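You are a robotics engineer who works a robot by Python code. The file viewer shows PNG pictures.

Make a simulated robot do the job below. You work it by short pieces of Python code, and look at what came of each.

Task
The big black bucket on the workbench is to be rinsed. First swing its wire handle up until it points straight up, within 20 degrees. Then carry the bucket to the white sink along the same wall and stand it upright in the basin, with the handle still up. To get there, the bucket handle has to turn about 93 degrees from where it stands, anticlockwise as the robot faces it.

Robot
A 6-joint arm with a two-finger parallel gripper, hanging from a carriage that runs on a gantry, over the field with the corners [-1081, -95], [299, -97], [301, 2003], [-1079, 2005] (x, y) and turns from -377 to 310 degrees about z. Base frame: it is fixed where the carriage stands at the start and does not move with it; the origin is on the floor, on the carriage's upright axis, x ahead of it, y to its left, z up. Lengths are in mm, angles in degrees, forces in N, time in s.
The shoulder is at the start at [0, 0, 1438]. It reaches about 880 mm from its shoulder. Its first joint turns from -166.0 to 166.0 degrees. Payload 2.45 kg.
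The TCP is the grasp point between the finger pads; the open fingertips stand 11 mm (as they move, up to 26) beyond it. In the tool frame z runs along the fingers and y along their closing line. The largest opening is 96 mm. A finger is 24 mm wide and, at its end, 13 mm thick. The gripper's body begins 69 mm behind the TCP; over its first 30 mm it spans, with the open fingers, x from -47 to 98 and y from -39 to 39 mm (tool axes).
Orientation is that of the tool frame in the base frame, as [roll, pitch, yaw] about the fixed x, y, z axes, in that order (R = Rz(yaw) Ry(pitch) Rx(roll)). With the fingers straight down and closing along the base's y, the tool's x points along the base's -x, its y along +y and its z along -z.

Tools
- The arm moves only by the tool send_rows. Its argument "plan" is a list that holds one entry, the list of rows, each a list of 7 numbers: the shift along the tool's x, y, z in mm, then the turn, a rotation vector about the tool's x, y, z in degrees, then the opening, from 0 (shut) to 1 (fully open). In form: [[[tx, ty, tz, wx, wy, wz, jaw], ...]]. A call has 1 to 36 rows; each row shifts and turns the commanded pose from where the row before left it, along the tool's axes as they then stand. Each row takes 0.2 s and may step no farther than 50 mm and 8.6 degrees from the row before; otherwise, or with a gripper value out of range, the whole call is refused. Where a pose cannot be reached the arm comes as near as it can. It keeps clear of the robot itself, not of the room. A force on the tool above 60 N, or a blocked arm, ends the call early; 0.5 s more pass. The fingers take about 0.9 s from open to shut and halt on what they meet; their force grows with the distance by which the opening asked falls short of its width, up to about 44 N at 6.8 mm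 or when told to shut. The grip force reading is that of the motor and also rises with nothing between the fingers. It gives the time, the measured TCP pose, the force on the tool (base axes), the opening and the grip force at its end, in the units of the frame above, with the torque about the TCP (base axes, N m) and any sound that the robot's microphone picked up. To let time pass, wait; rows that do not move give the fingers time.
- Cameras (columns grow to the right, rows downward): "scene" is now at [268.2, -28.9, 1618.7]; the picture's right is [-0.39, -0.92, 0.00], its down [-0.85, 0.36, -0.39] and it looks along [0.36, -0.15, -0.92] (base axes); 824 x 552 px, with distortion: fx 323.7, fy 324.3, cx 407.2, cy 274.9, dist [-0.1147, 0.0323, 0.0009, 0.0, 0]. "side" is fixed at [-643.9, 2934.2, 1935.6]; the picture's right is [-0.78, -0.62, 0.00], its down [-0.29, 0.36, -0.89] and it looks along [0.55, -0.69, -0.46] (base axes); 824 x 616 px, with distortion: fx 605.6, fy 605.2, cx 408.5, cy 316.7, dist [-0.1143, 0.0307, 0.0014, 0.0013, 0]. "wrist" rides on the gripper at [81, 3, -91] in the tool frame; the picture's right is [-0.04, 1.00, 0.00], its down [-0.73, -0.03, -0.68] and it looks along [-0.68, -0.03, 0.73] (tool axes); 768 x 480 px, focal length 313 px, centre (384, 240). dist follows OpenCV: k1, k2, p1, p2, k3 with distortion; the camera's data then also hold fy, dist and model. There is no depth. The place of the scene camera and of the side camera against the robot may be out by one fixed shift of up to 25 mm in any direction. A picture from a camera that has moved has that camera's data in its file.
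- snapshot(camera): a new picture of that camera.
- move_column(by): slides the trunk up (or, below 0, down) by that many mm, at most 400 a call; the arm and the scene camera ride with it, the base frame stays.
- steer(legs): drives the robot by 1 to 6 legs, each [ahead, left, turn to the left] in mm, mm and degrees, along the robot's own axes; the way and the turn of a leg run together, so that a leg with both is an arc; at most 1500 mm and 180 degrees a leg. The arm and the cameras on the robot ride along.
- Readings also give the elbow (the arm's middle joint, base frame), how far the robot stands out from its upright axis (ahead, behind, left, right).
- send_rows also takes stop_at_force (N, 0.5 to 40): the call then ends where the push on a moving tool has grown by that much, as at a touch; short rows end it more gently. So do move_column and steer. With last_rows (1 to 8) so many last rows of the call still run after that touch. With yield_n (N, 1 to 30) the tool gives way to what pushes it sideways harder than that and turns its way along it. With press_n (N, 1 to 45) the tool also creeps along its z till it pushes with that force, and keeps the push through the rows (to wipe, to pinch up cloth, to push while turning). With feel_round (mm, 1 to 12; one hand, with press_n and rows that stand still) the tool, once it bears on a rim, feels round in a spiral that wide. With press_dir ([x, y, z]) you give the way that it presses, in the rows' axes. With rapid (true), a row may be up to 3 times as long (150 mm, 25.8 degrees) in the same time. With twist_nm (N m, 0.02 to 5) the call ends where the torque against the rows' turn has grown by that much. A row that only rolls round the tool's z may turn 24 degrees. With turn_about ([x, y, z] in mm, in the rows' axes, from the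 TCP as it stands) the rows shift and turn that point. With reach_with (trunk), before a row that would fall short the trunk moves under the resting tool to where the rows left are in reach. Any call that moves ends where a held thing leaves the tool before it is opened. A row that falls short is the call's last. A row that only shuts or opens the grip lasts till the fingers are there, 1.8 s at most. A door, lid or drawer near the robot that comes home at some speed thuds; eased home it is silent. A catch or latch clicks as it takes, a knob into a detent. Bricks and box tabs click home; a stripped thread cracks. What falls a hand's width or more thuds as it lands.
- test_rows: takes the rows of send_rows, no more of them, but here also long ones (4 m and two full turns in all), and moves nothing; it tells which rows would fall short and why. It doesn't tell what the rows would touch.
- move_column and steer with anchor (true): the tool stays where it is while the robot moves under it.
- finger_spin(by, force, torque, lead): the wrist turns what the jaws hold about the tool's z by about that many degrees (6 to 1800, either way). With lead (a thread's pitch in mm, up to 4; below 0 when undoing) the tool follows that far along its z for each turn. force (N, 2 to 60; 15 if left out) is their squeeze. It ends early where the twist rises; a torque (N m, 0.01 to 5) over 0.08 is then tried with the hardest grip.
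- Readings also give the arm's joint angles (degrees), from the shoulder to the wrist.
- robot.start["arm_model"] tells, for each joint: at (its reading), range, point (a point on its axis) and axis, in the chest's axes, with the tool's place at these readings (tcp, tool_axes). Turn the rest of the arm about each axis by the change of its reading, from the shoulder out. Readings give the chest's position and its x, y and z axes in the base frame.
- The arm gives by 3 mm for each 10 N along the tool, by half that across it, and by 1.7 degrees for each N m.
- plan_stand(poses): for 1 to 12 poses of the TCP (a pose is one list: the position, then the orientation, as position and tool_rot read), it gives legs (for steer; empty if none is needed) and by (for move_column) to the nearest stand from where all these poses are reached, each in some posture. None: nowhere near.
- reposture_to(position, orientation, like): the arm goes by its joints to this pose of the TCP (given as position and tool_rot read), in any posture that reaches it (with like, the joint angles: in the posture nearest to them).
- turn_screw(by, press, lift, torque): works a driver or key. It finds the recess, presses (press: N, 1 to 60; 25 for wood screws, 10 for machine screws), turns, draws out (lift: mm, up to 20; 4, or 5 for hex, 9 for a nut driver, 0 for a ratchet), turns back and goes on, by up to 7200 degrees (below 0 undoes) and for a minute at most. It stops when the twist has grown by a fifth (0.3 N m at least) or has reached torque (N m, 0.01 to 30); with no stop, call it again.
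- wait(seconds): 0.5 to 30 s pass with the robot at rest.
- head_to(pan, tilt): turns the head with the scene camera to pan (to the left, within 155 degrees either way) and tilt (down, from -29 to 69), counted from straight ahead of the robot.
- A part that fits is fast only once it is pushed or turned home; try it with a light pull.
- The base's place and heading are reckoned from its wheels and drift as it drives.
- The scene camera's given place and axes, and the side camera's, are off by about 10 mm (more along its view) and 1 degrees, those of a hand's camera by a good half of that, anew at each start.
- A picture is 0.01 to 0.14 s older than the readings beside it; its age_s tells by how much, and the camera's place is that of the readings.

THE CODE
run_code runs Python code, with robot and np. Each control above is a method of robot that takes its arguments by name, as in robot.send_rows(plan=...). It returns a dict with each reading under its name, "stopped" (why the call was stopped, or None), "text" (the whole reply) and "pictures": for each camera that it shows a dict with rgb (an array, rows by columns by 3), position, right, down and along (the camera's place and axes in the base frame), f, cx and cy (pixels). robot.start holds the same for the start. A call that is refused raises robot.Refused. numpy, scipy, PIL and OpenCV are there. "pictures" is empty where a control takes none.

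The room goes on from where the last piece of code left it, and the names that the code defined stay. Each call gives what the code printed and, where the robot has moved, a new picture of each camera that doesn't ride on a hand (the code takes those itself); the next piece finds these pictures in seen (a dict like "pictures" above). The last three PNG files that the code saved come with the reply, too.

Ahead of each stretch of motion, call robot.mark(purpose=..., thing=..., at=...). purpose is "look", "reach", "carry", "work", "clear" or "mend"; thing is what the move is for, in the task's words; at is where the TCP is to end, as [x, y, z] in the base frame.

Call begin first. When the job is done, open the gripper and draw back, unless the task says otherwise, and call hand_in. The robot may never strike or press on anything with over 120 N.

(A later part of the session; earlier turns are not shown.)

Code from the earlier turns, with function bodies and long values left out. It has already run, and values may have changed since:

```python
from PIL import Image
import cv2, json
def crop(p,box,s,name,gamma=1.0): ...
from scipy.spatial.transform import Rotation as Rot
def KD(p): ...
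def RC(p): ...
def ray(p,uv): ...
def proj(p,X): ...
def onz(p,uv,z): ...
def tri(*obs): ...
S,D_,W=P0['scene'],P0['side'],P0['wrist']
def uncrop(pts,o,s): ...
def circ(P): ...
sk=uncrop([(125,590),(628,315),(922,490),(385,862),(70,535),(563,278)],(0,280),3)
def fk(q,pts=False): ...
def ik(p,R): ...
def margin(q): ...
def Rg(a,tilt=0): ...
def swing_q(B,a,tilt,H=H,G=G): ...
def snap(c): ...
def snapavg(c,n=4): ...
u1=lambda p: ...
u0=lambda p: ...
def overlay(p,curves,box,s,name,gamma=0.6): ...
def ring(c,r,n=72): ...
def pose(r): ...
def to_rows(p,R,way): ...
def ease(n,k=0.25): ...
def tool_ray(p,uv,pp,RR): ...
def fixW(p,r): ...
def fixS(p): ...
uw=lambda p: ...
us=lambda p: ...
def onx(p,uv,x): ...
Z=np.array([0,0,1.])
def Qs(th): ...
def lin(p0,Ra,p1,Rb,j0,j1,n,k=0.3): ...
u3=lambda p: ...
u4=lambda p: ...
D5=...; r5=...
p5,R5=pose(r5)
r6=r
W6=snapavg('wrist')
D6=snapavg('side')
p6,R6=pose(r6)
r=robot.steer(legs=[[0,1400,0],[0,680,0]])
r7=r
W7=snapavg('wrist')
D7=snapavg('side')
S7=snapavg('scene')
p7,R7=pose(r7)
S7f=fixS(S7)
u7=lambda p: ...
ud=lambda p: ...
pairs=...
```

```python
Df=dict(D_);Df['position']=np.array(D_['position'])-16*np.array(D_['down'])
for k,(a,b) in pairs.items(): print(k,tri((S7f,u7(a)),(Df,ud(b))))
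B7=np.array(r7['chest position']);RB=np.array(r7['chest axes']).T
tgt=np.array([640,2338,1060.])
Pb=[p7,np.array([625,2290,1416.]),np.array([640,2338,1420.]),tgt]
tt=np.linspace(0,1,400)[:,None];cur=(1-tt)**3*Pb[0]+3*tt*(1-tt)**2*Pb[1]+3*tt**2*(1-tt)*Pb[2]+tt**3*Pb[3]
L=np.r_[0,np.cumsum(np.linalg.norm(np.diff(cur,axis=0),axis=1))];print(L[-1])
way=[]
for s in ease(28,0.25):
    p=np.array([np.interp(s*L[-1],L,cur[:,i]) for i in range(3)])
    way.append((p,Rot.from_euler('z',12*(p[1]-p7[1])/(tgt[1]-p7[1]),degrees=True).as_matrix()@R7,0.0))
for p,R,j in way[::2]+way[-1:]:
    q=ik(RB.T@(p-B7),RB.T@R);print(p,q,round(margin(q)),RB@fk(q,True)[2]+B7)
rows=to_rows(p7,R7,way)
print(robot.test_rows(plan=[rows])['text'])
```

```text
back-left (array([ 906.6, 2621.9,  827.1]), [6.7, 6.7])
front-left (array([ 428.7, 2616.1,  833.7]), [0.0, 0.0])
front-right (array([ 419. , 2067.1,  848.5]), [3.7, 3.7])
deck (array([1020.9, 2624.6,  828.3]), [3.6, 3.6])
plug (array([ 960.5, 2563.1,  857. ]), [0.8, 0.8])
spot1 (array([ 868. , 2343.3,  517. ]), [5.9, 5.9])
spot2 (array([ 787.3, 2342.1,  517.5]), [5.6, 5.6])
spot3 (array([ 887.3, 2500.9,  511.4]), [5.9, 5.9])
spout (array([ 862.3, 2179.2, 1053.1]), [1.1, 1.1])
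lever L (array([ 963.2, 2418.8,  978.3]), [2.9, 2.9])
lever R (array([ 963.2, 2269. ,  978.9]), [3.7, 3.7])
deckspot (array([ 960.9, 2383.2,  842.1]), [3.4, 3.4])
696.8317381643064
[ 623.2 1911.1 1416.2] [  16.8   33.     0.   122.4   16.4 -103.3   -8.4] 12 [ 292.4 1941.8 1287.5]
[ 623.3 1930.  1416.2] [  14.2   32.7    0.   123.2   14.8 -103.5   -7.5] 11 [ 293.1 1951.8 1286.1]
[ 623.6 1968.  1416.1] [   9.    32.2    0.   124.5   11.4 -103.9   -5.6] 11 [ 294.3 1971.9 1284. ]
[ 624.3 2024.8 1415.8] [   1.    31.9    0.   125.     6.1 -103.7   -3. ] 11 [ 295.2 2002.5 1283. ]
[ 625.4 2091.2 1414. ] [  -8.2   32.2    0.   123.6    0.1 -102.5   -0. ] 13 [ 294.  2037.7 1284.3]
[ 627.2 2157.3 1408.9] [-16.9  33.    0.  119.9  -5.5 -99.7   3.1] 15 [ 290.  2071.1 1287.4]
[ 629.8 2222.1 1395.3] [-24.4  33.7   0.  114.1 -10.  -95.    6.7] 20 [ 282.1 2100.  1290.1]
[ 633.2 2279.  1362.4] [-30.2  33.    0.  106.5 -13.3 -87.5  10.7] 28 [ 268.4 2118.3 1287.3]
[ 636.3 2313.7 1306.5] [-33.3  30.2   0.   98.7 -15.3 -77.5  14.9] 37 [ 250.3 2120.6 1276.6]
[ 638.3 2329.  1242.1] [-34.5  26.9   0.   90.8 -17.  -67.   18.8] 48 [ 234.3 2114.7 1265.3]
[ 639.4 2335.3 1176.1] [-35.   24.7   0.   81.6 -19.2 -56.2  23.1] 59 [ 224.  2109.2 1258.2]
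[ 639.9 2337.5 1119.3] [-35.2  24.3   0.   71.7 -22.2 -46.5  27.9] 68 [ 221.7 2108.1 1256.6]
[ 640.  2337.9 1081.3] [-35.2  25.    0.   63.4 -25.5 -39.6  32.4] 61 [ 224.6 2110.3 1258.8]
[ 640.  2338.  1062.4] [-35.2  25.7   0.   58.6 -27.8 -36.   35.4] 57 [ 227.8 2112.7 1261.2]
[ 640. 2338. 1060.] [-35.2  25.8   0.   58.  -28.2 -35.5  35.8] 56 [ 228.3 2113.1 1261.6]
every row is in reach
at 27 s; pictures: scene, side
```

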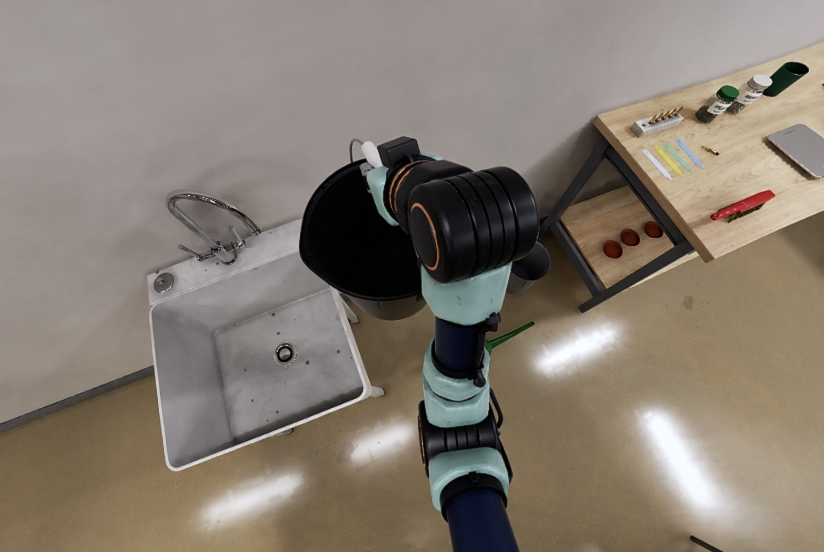

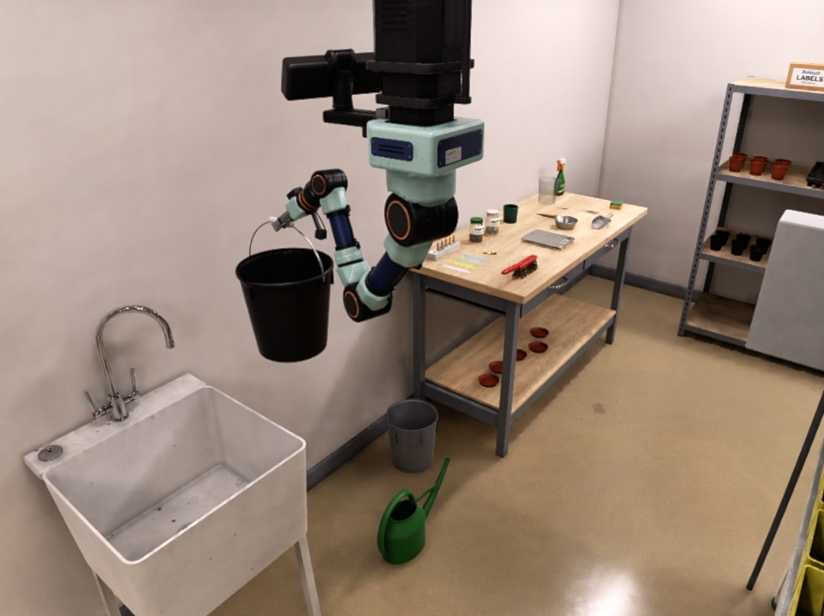

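```python
robot.mark(purpose='carry',thing='black bucket into the sink basin',at=[640,2338,912])
r=robot.send_rows(plan=[rows]);print(r['text'])
if not r['stopped'] and r['contact_force'][2]<-2:
    r=robot.move_column(by=-110);print(r['text'])
r8=r;W8=snapavg('wrist');D8=snapavg('side');S8=snapavg('scene')
Image.fromarray(W8['rgb']).save('a.png')
crop(D8,(0,260,360,616),3,'c.png',0.9)
```

```text
t: 33.3
position: [640.3, 2338.6, 1058.7]
tool_rot: [180.0, 53.1, -163.7]
contact_force: [0.4, -0.2, -4.3]
ft_torque: [-0.02, 0.02, 0.0]
finger_gap: 19.4
gripper_force: 43.8
joint angles: [-35.2, 25.6, 0.0, 58.3, -27.6, -35.7, 35.2]
elbow: [226.6, 2113.3, 1262.8]
joints allow a turn about the tool's z of: [130.0, -200.0]
trunk travel left (down, up): [-518.0, 84.0]
robot x, y, heading: [76.9, 2002.9, 1.1]
stands out: [599.0, 96.0, 355.0, 130.0]
chest position: [77.3, 2003.1, 1564.4]
chest axes: [[0.9999, 0.0159, -0.0003], [-0.0159, 0.9999, -0.0002], [0.0003, 0.0002, 1.0]]
head pan, tilt: [-23.0, 66.9]
t: 35.2
position: [638.0, 2338.6, 949.0]
tool_rot: [-180.0, 53.2, -163.8]
contact_force: [-0.3, 0.4, -4.1]
ft_torque: [-0.05, 0.05, 0.0]
finger_gap: 19.4
gripper_force: 44.2
joint angles: [-35.3, 25.5, 0.0, 58.4, -27.8, -35.7, 35.4]
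elbow: [228.2, 2114.5, 1150.1]
trunk travel left (down, up): [-408.0, 194.0]
robot x, y, heading: [76.9, 2002.9, 1.1]
stands out: [599.0, 96.0, 355.0, 130.0]
chest position: [77.1, 2003.5, 1455.0]
chest axes: [[0.9999, 0.0159, -0.0003], [-0.0159, 0.9999, -0.0002], [0.0003, 0.0002, 1.0]]
head pan, tilt: [-23.0, 66.9]
at 35 s; pictures: scene, side, a.png, c.png
```

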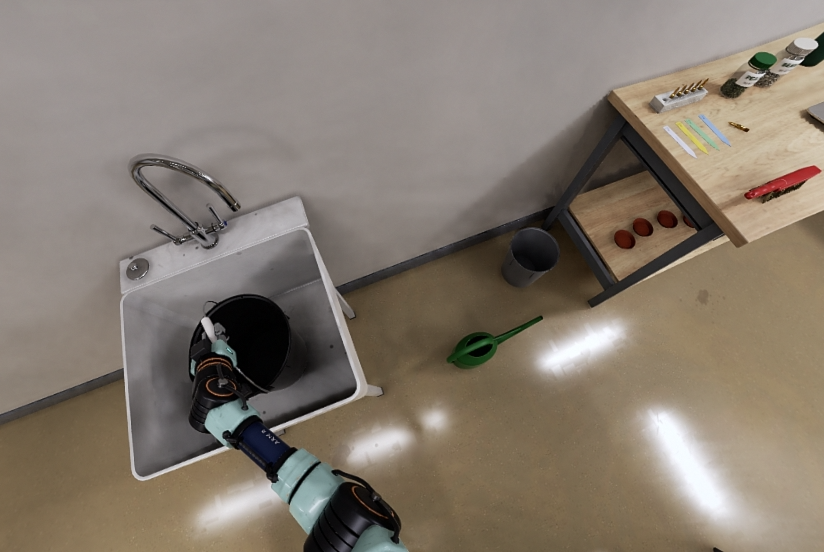

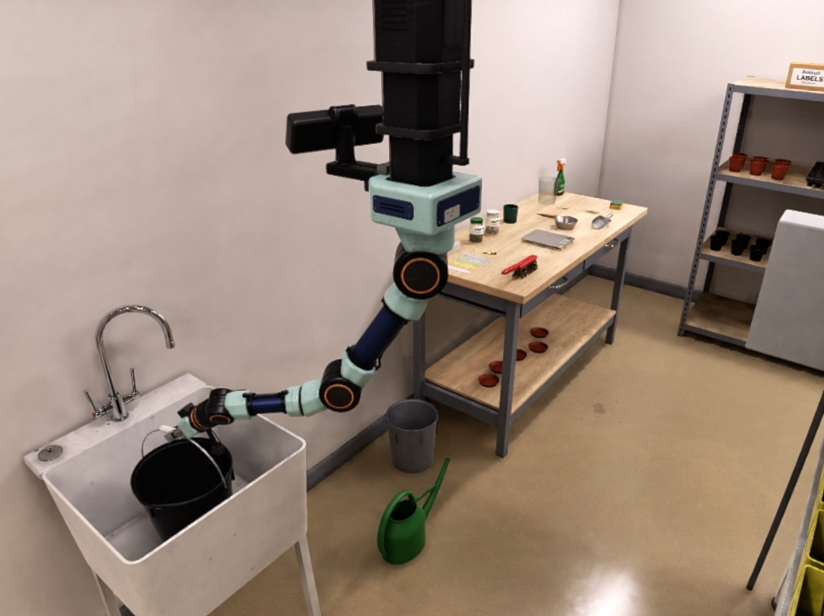

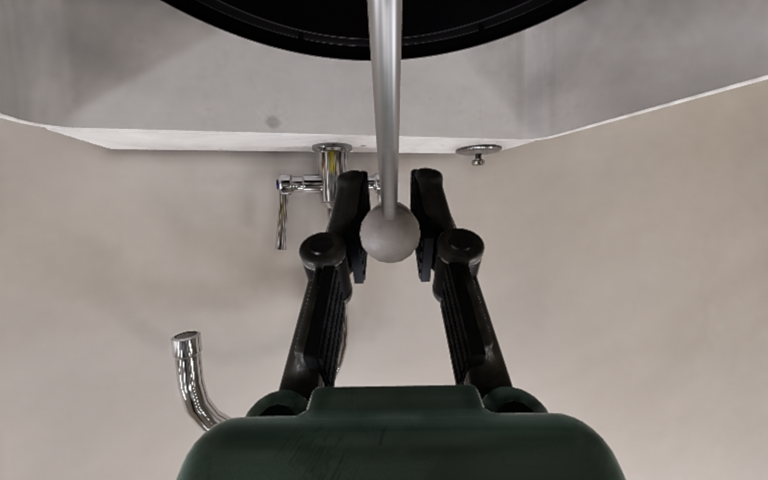

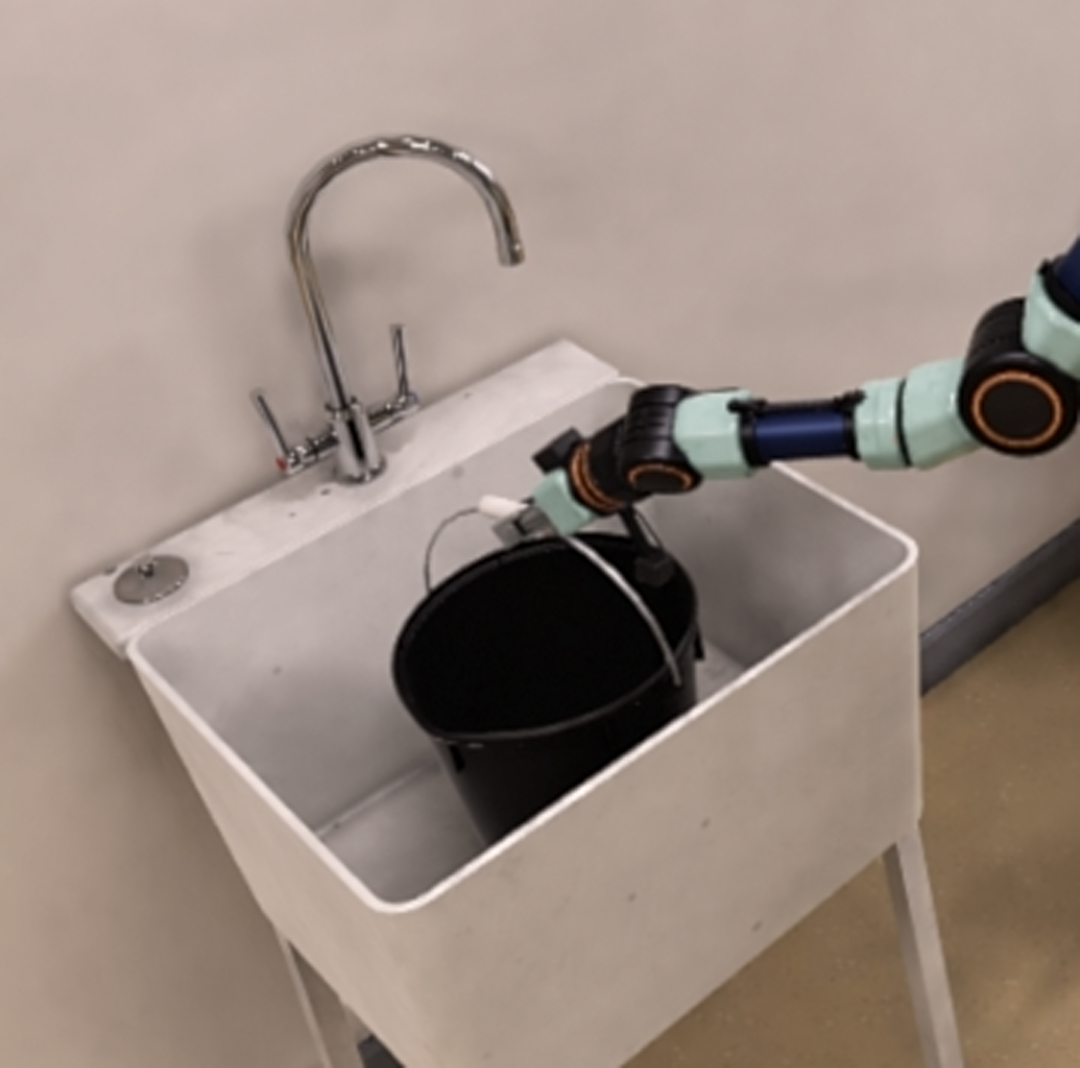

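```python
p8,R8=pose(r8)
way=[(p8+[0,0,-3.0*(i+1)],R8,0.0) for i in range(23)]
robot.mark(purpose='carry',thing='black bucket into the sink basin',at=[638,2338,912])
r=robot.send_rows(plan=[to_rows(p8,R8,way)],stop_at_force=3.5);print(r['text'])
r9=r;W9=snapavg('wrist');D9=snapavg('side');S9=snapavg('scene')
Image.fromarray(W9['rgb']).save('a.png')
crop(D9,(0,260,360,616),3,'c.png',0.9)
```

```text
t: 36.7
position: [638.9, 2338.2, 941.8]
tool_rot: [179.9, 53.2, -163.8]
contact_force: [-1.0, 0.6, -2.2]
ft_torque: [0.05, -0.03, 0.01]
finger_gap: 19.4
gripper_force: 43.6
joint angles: [-35.2, 25.9, 0.0, 56.3, -28.8, -34.1, 36.6]
elbow: [229.3, 2113.0, 1152.1]
joints allow a turn about the tool's z of: [130.0, -210.0]
trunk travel left (down, up): [-408.0, 194.0]
robot x, y, heading: [76.9, 2002.9, 1.1]
stands out: [599.0, 96.0, 354.0, 130.0]
chest position: [77.2, 2003.6, 1454.9]
chest axes: [[0.9999, 0.0159, -0.0002], [-0.0159, 0.9999, -0.0001], [0.0002, 0.0001, 1.0]]
head pan, tilt: [-23.0, 66.9]
stopped in row 5: the force on the tool changed by as much as was asked; the commanded pose now lies on the row's line, as far along as the tool got
at 37 s; pictures: scene, side, a.png, c.png
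```

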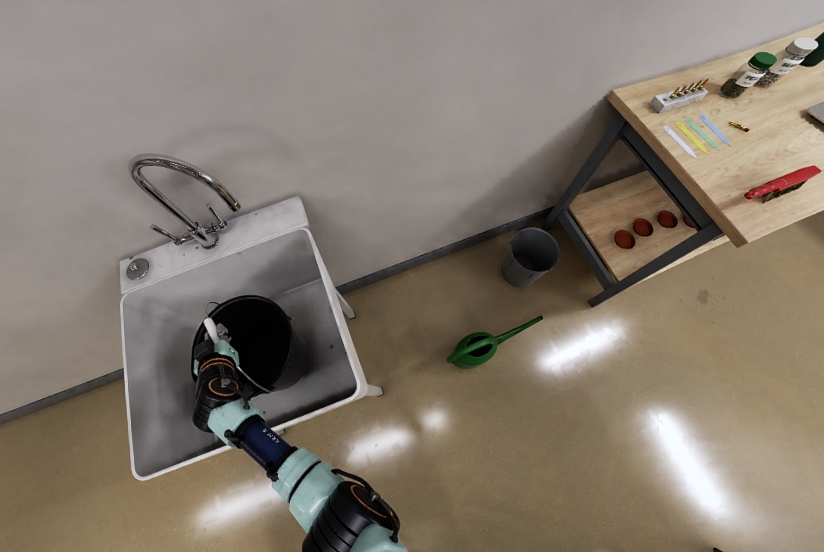

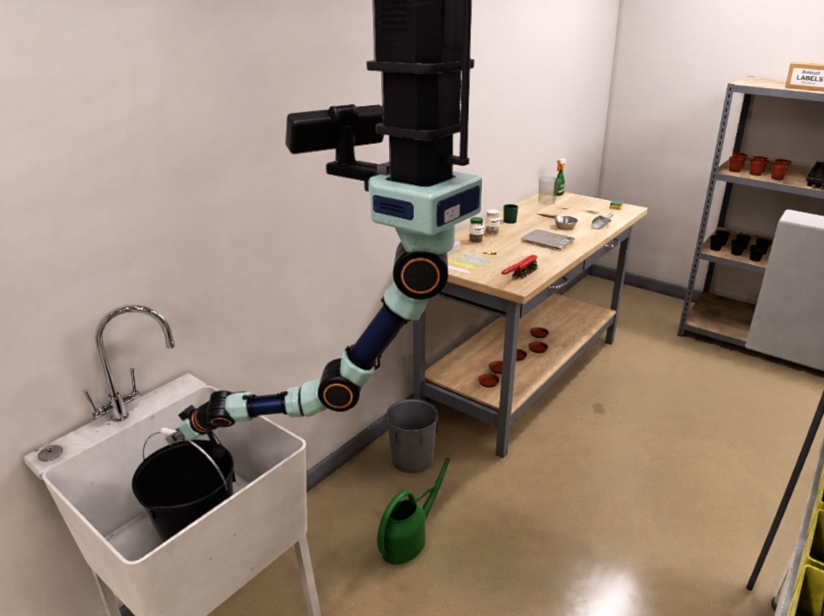

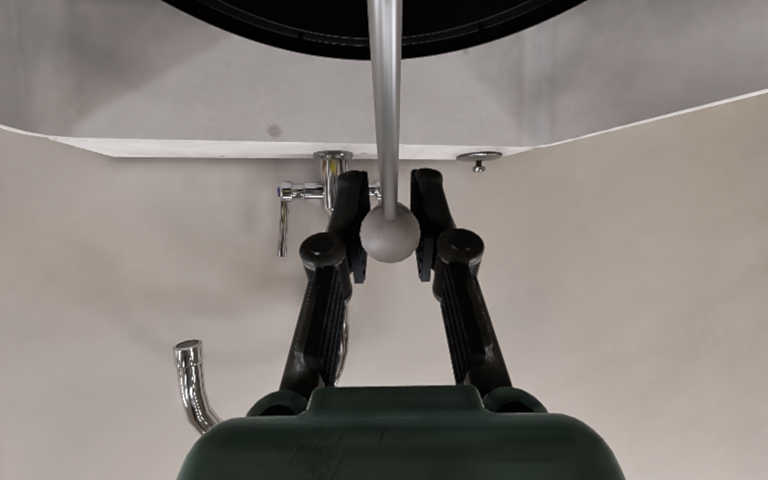

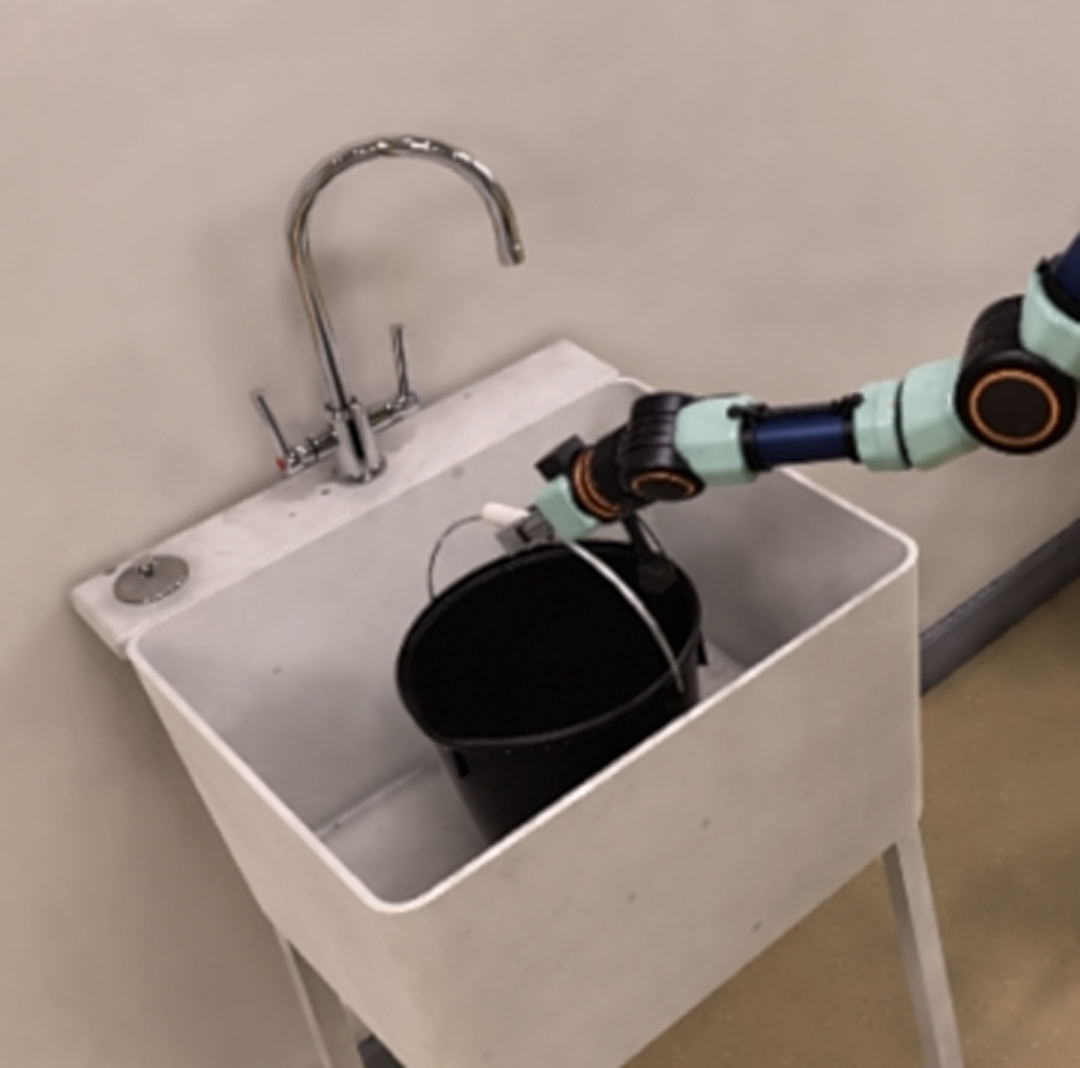

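```python
r=robot.wait(seconds=0.6);print(r['text'])
W9f=fixW(W9,r9);S9f=fixS(S9)
print('plug',tri((W9f,(478,169)),(S7f,u7((483,456)))),tri((W9f,(478,169)),(Df,ud((147,505)))))
print('spout',tri((W9f,(187,345)),(S7f,u7((773,308)))))
print('lever',tri((W9f,(282,255)),(S7f,u7((692,293)))))
crop(S9,(110,200,400,490),4,'c.png',0.55)
```

```text
t: 37.3
position: [638.8, 2338.2, 941.8]
tool_rot: [179.9, 53.2, -163.8]
contact_force: [-0.1, 0.0, -2.5]
mean force: [0.01, 0.39, -2.47]
ft_torque: [0.03, 0.0, 0.04]
finger_gap: 19.4
gripper_force: 44.5
joint angles: [-35.2, 25.9, 0.0, 56.2, -28.8, -34.1, 36.6]
elbow: [229.3, 2113.0, 1152.1]
trunk travel left (down, up): [-408.0, 194.0]
robot x, y, heading: [76.9, 2002.9, 1.1]
stands out: [599.0, 96.0, 354.0, 130.0]
chest position: [77.1, 2003.5, 1455.0]
chest axes: [[0.9999, 0.0159, -0.0002], [-0.0159, 0.9999, -0.0001], [0.0002, 0.0001, 1.0]]
head pan, tilt: [-23.0, 66.9]
plug (array([ 943.3, 2554.5,  880. ]), [5.9, 5.9]) (array([ 940.9, 2564.6,  876. ]), [6.3, 6.3])
spout (array([ 860.9, 2183.3, 1059.6]), [5.1, 5.1])
lever (array([ 959.7, 2272.3,  990. ]), [4.6, 4.6])
at 37 s; pictures: scene, side, c.png
```

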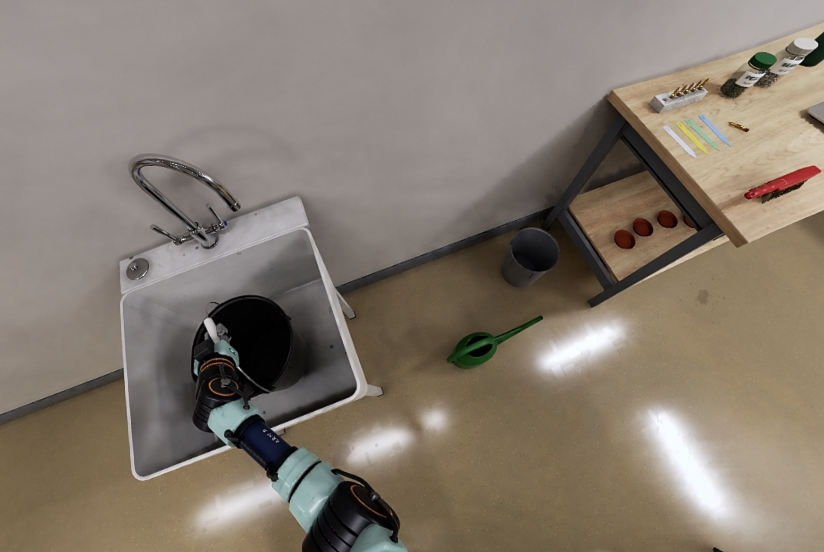

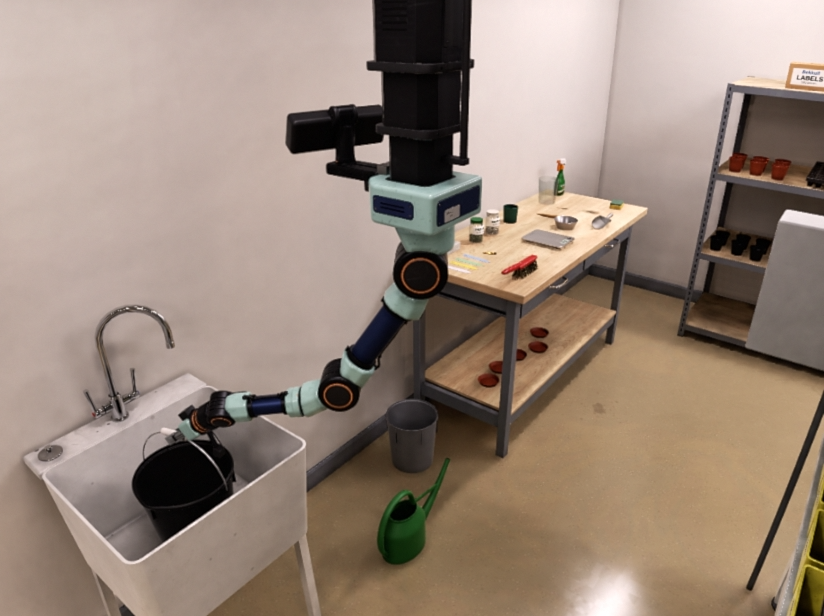

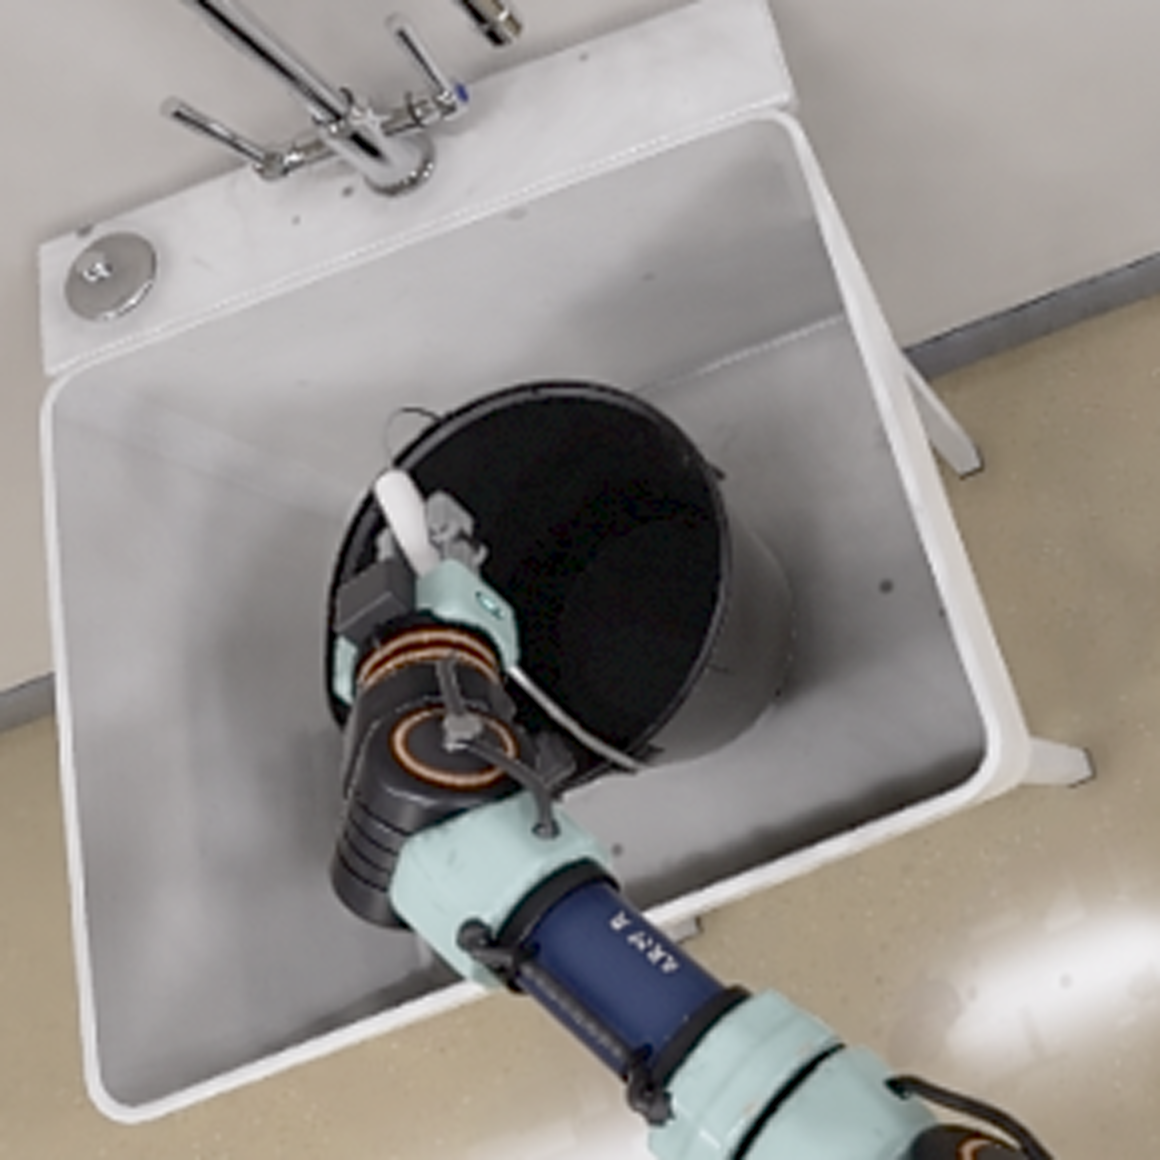

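```python
p9,R9=pose(r)
way=[(p9+[0,0,-0.8*(i+1)],R9,0.0) for i in range(10)]
robot.mark(purpose='carry',thing='black bucket into the sink basin',at=(p9+[0,0,-3]).tolist())
r=robot.send_rows(plan=[to_rows(p9,R9,way)],stop_at_force=4);print(r['text'])
r10=r;W10=snapavg('wrist')
Image.fromarray(W10['rgb']).save('a.png')
```

```text
t: 38.5
position: [638.5, 2338.0, 941.7]
tool_rot: [179.9, 53.2, -163.8]
contact_force: [0.8, -0.1, -3.5]
ft_torque: [-0.01, -0.09, 0.02]
finger_gap: 19.4
gripper_force: 43.7
joint angles: [-35.2, 25.8, 0.0, 56.4, -28.9, -34.1, 36.7]
elbow: [226.4, 2113.7, 1152.3]
joints allow a turn about the tool's z of: [130.0, -210.0]
trunk travel left (down, up): [-408.0, 194.0]
robot x, y, heading: [76.9, 2002.9, 1.1]
stands out: [599.0, 96.0, 354.0, 130.0]
chest position: [77.1, 2003.5, 1455.0]
chest axes: [[0.9999, 0.0159, -0.0002], [-0.0159, 0.9999, -0.0001], [0.0002, 0.0001, 1.0]]
head pan, tilt: [-23.0, 66.9]
stopped in row 3: the force on the tool changed by as much as was asked; the commanded pose now lies on the row's line, as far along as the tool got
at 38 s; pictures: scene, side, a.png
```

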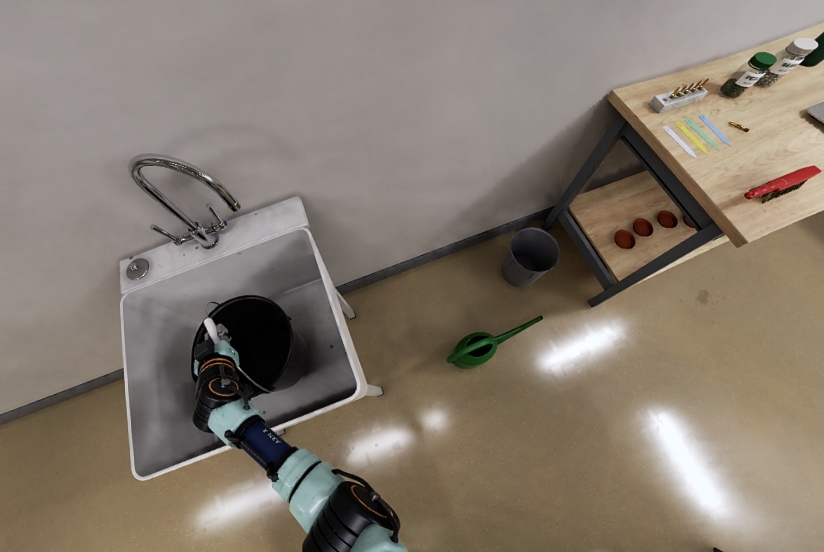

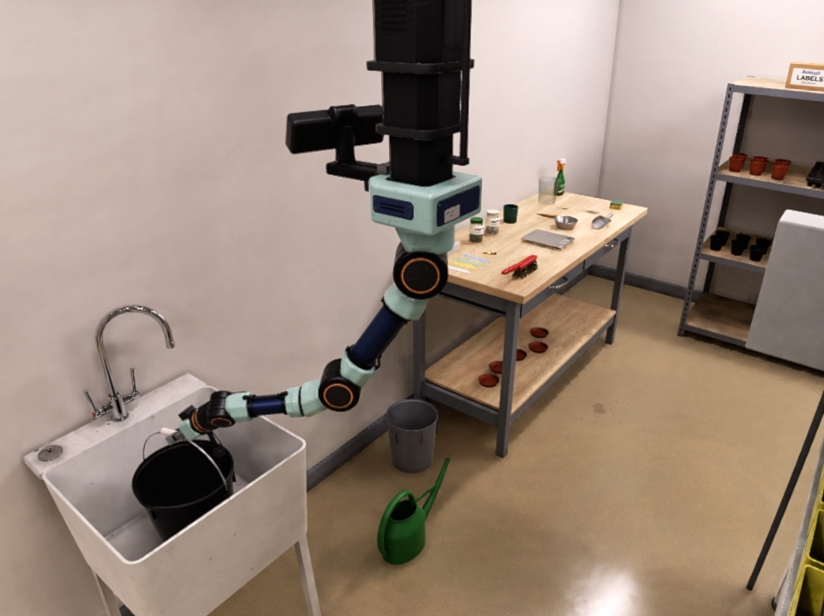

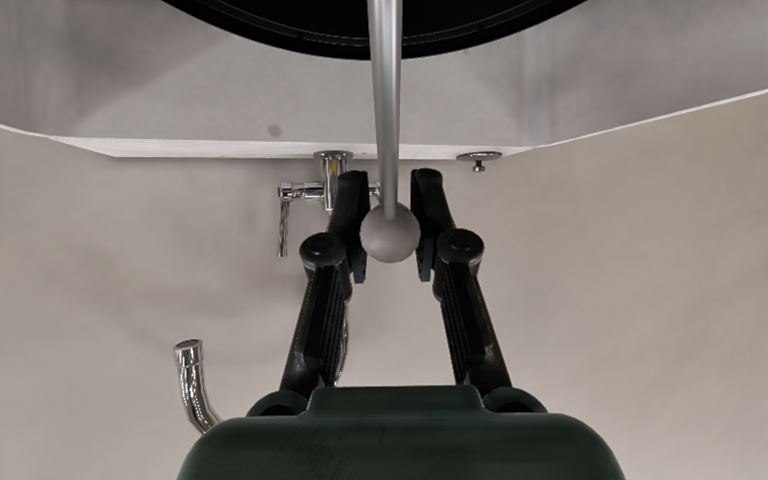

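```python
p10,R10=pose(r10)
pd=p10+[0,0,-0.8]
way=[(pd,R10,0.0),(pd,R10,0.25),(pd,R10,0.5)]
robot.mark(purpose='clear',thing='wire handle of the black bucket',at=pd.tolist())
r=robot.send_rows(plan=[to_rows(p10,R10,way)]);print(r['text'])
r11=r;W11=snapavg('wrist')
Image.fromarray(W11['rgb']).save('a.png')
```

```text
t: 39.7
position: [639.5, 2338.4, 940.5]
tool_rot: [179.9, 53.2, -163.9]
contact_force: [-0.5, -0.1, -0.4]
mean force: [-0.22, -0.18, 0.02]
ft_torque: [0.0, -0.03, -0.02]
finger_gap: 48.5
gripper_force: 0.1
joint angles: [-35.3, 26.0, 0.0, 55.9, -29.5, -33.9, 37.5]
elbow: [232.5, 2114.7, 1151.1]
joints allow a turn about the tool's z of: [130.0, -210.0]
trunk travel left (down, up): [-408.0, 194.0]
robot x, y, heading: [76.9, 2002.9, 1.1]
stands out: [602.0, 96.0, 369.0, 130.0]
chest position: [77.3, 2003.6, 1455.0]
chest axes: [[0.9999, 0.0159, 0.0], [-0.0159, 0.9999, 0.0], [0.0, 0.0, 1.0]]
head pan, tilt: [-23.0, 66.9]
at 40 s; pictures: scene, side, a.png
```

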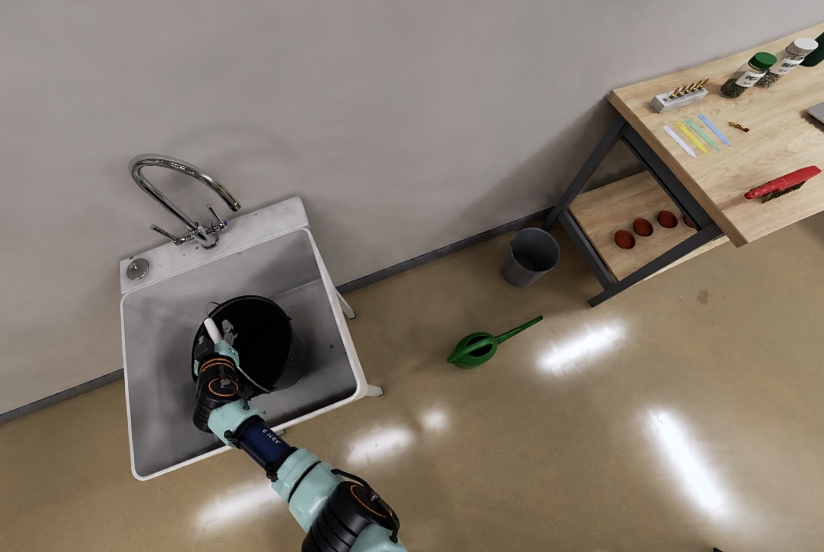

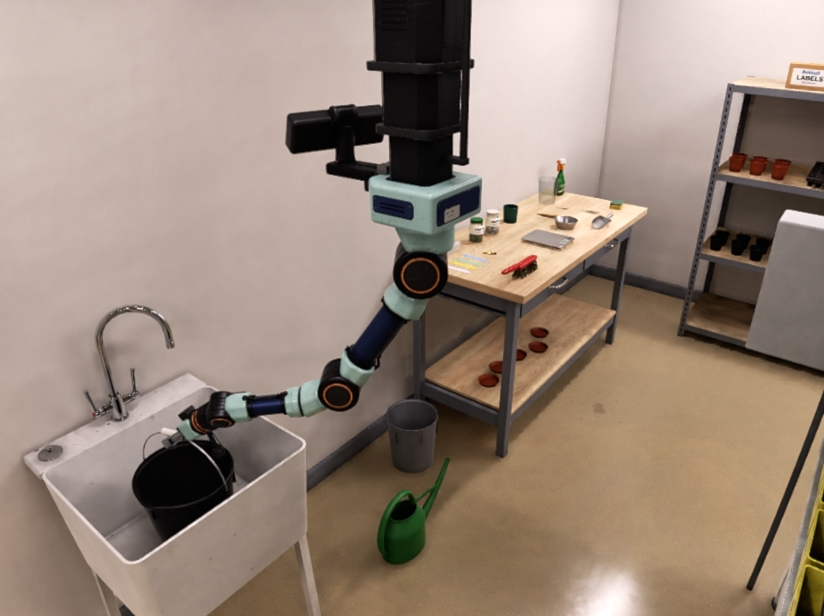

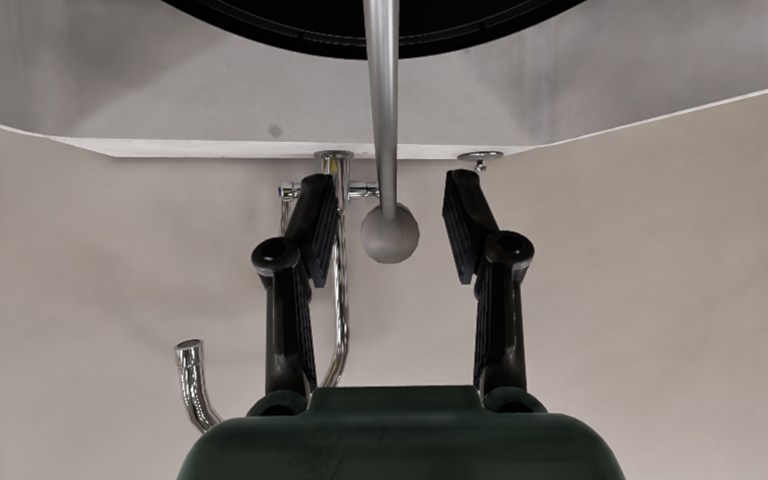

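```python
p11,R11=pose(r11);h=R11[:,2]*[1,1,0];h/=np.linalg.norm(h)
pe=p11-150*h+[0,0,150]
way=lin(p11,R11,pe,R11,0.5,1.0,10,0.35);rows=to_rows(p11,R11,way)
t=robot.test_rows(plan=[rows])['text'];print(t)
if 'every row' in t:
    robot.mark(purpose='clear',thing='black bucket',at=pe.tolist())
    r=robot.send_rows(plan=[rows]);print(r['text'])
r12=r;W12=snapavg('wrist');D12=snapavg('side');S12=snapavg('scene')
g=p11+4*R11[:,2]+[0,0,1];hc=g-[0,0,144];tt=np.linspace(0,np.pi,25)
arc=hc+144*(np.outer(np.cos(tt),h)+np.outer(np.sin(tt),Z))
D12f=dict(D12);D12f['position']=Df['position']
overlay(fixS(S12),[arc,ring(hc+[0,0,16],138,48),ring(hc-[0,0,249],102,36)],(110,200,400,490),4,'a.png',0.6)
overlay(D12f,[arc,ring(hc+[0,0,16],138,48)],(30,330,330,600),4,'b.png',0.7)
Image.fromarray(W12['rgb']).save('c.png')
```

```text
every row is in reach
t: 42.0
position: [493.5, 2296.0, 1091.7]
tool_rot: [179.8, 53.1, -163.8]
contact_force: [-0.5, 0.3, 0.9]
ft_torque: [-0.03, -0.04, 0.01]
finger_gap: 94.9
gripper_force: 0.0
joint angles: [-43.7, 4.4, 0.0, 115.3, -23.5, -71.6, 25.7]
elbow: [121.3, 2048.1, 1104.4]
joints allow a turn about the tool's z of: [140.0, -190.0]
trunk travel left (down, up): [-408.0, 194.0]
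robot x, y, heading: [76.9, 2002.9, 1.1]
stands out: [452.0, 97.0, 349.0, 130.0]
chest position: [77.3, 2003.6, 1455.0]
chest axes: [[0.9999, 0.0159, 0.0], [-0.0159, 0.9999, 0.0], [0.0, 0.0, 1.0]]
head pan, tilt: [-23.0, 66.9]
at 42 s; pictures: scene, side, a.png, b.png, c.png
```

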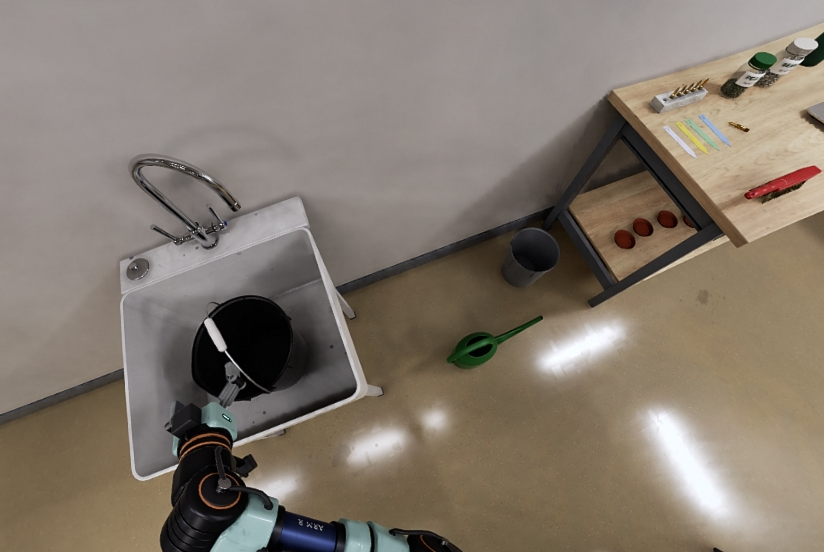

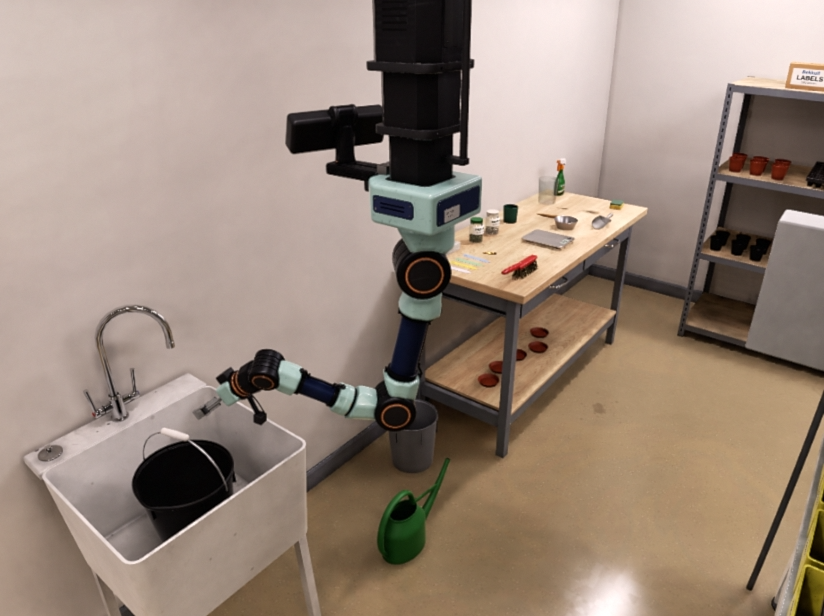

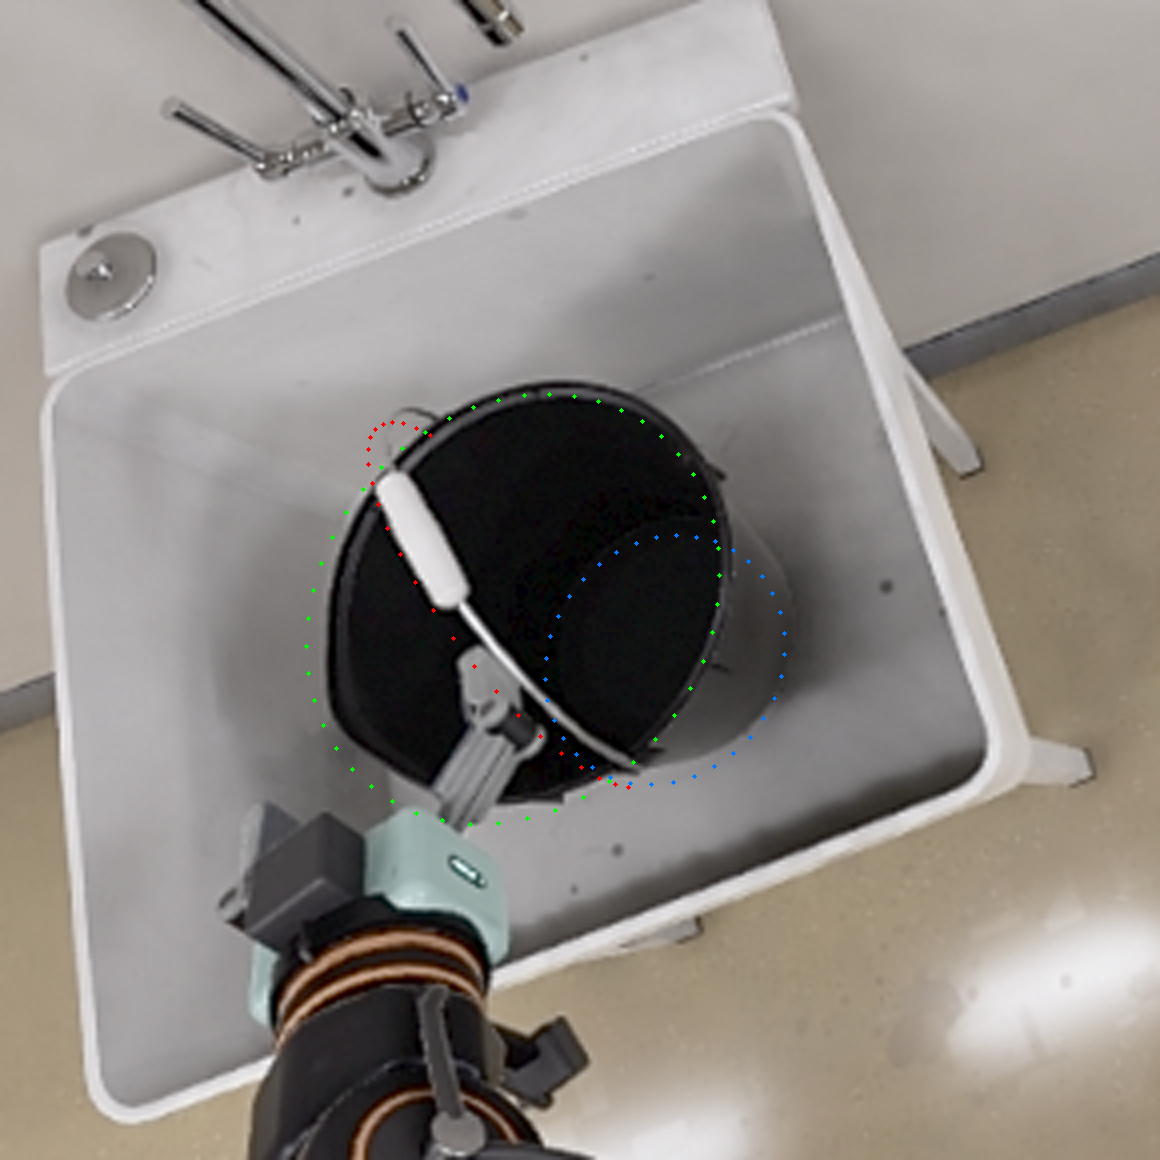

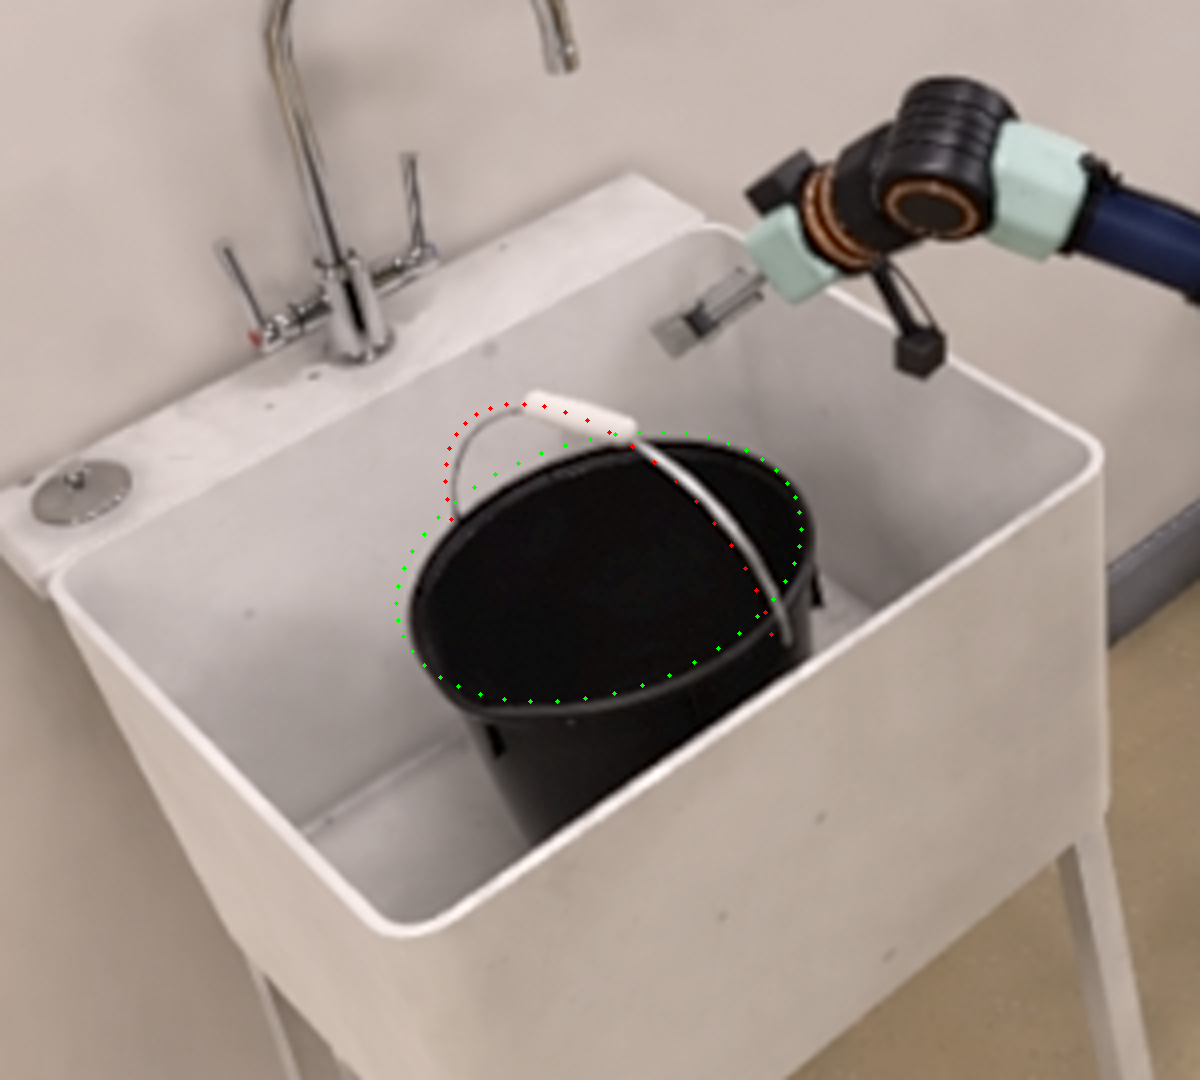

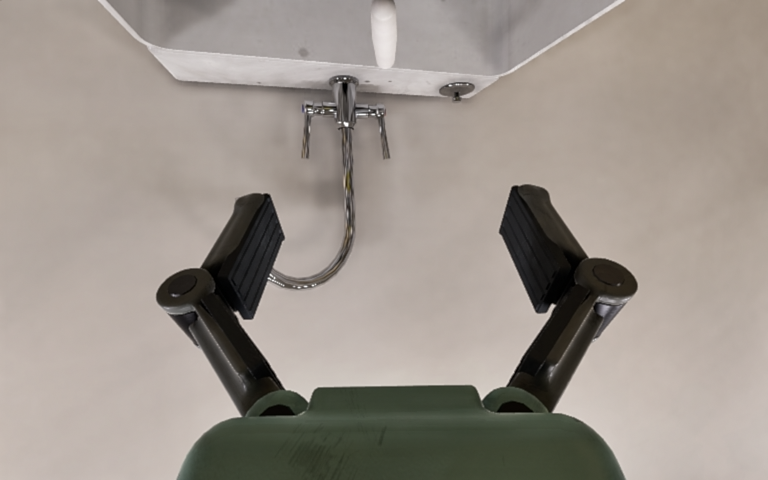

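```python
r=robot.wait(seconds=3)
W13=snapavg('wrist');D13=snapavg('side')
a=cv2.cvtColor(W12['rgb'],cv2.COLOR_RGB2GRAY)[0:55,350:420].astype(np.float32);b=cv2.cvtColor(W13['rgb'],cv2.COLOR_RGB2GRAY)[0:55,350:420].astype(np.float32)
print(cv2.phaseCorrelate(a,b))
both=np.vstack([D_['rgb'][145:310,390:660],D13['rgb'][145:310,390:660]])
crop(both,(0,0,270,330),3,'a.png')
```

```text
((0.021735575507804583, -0.06753254121324304), 0.9585314293702444)
at 45 s; pictures: scene, side, a.png
```

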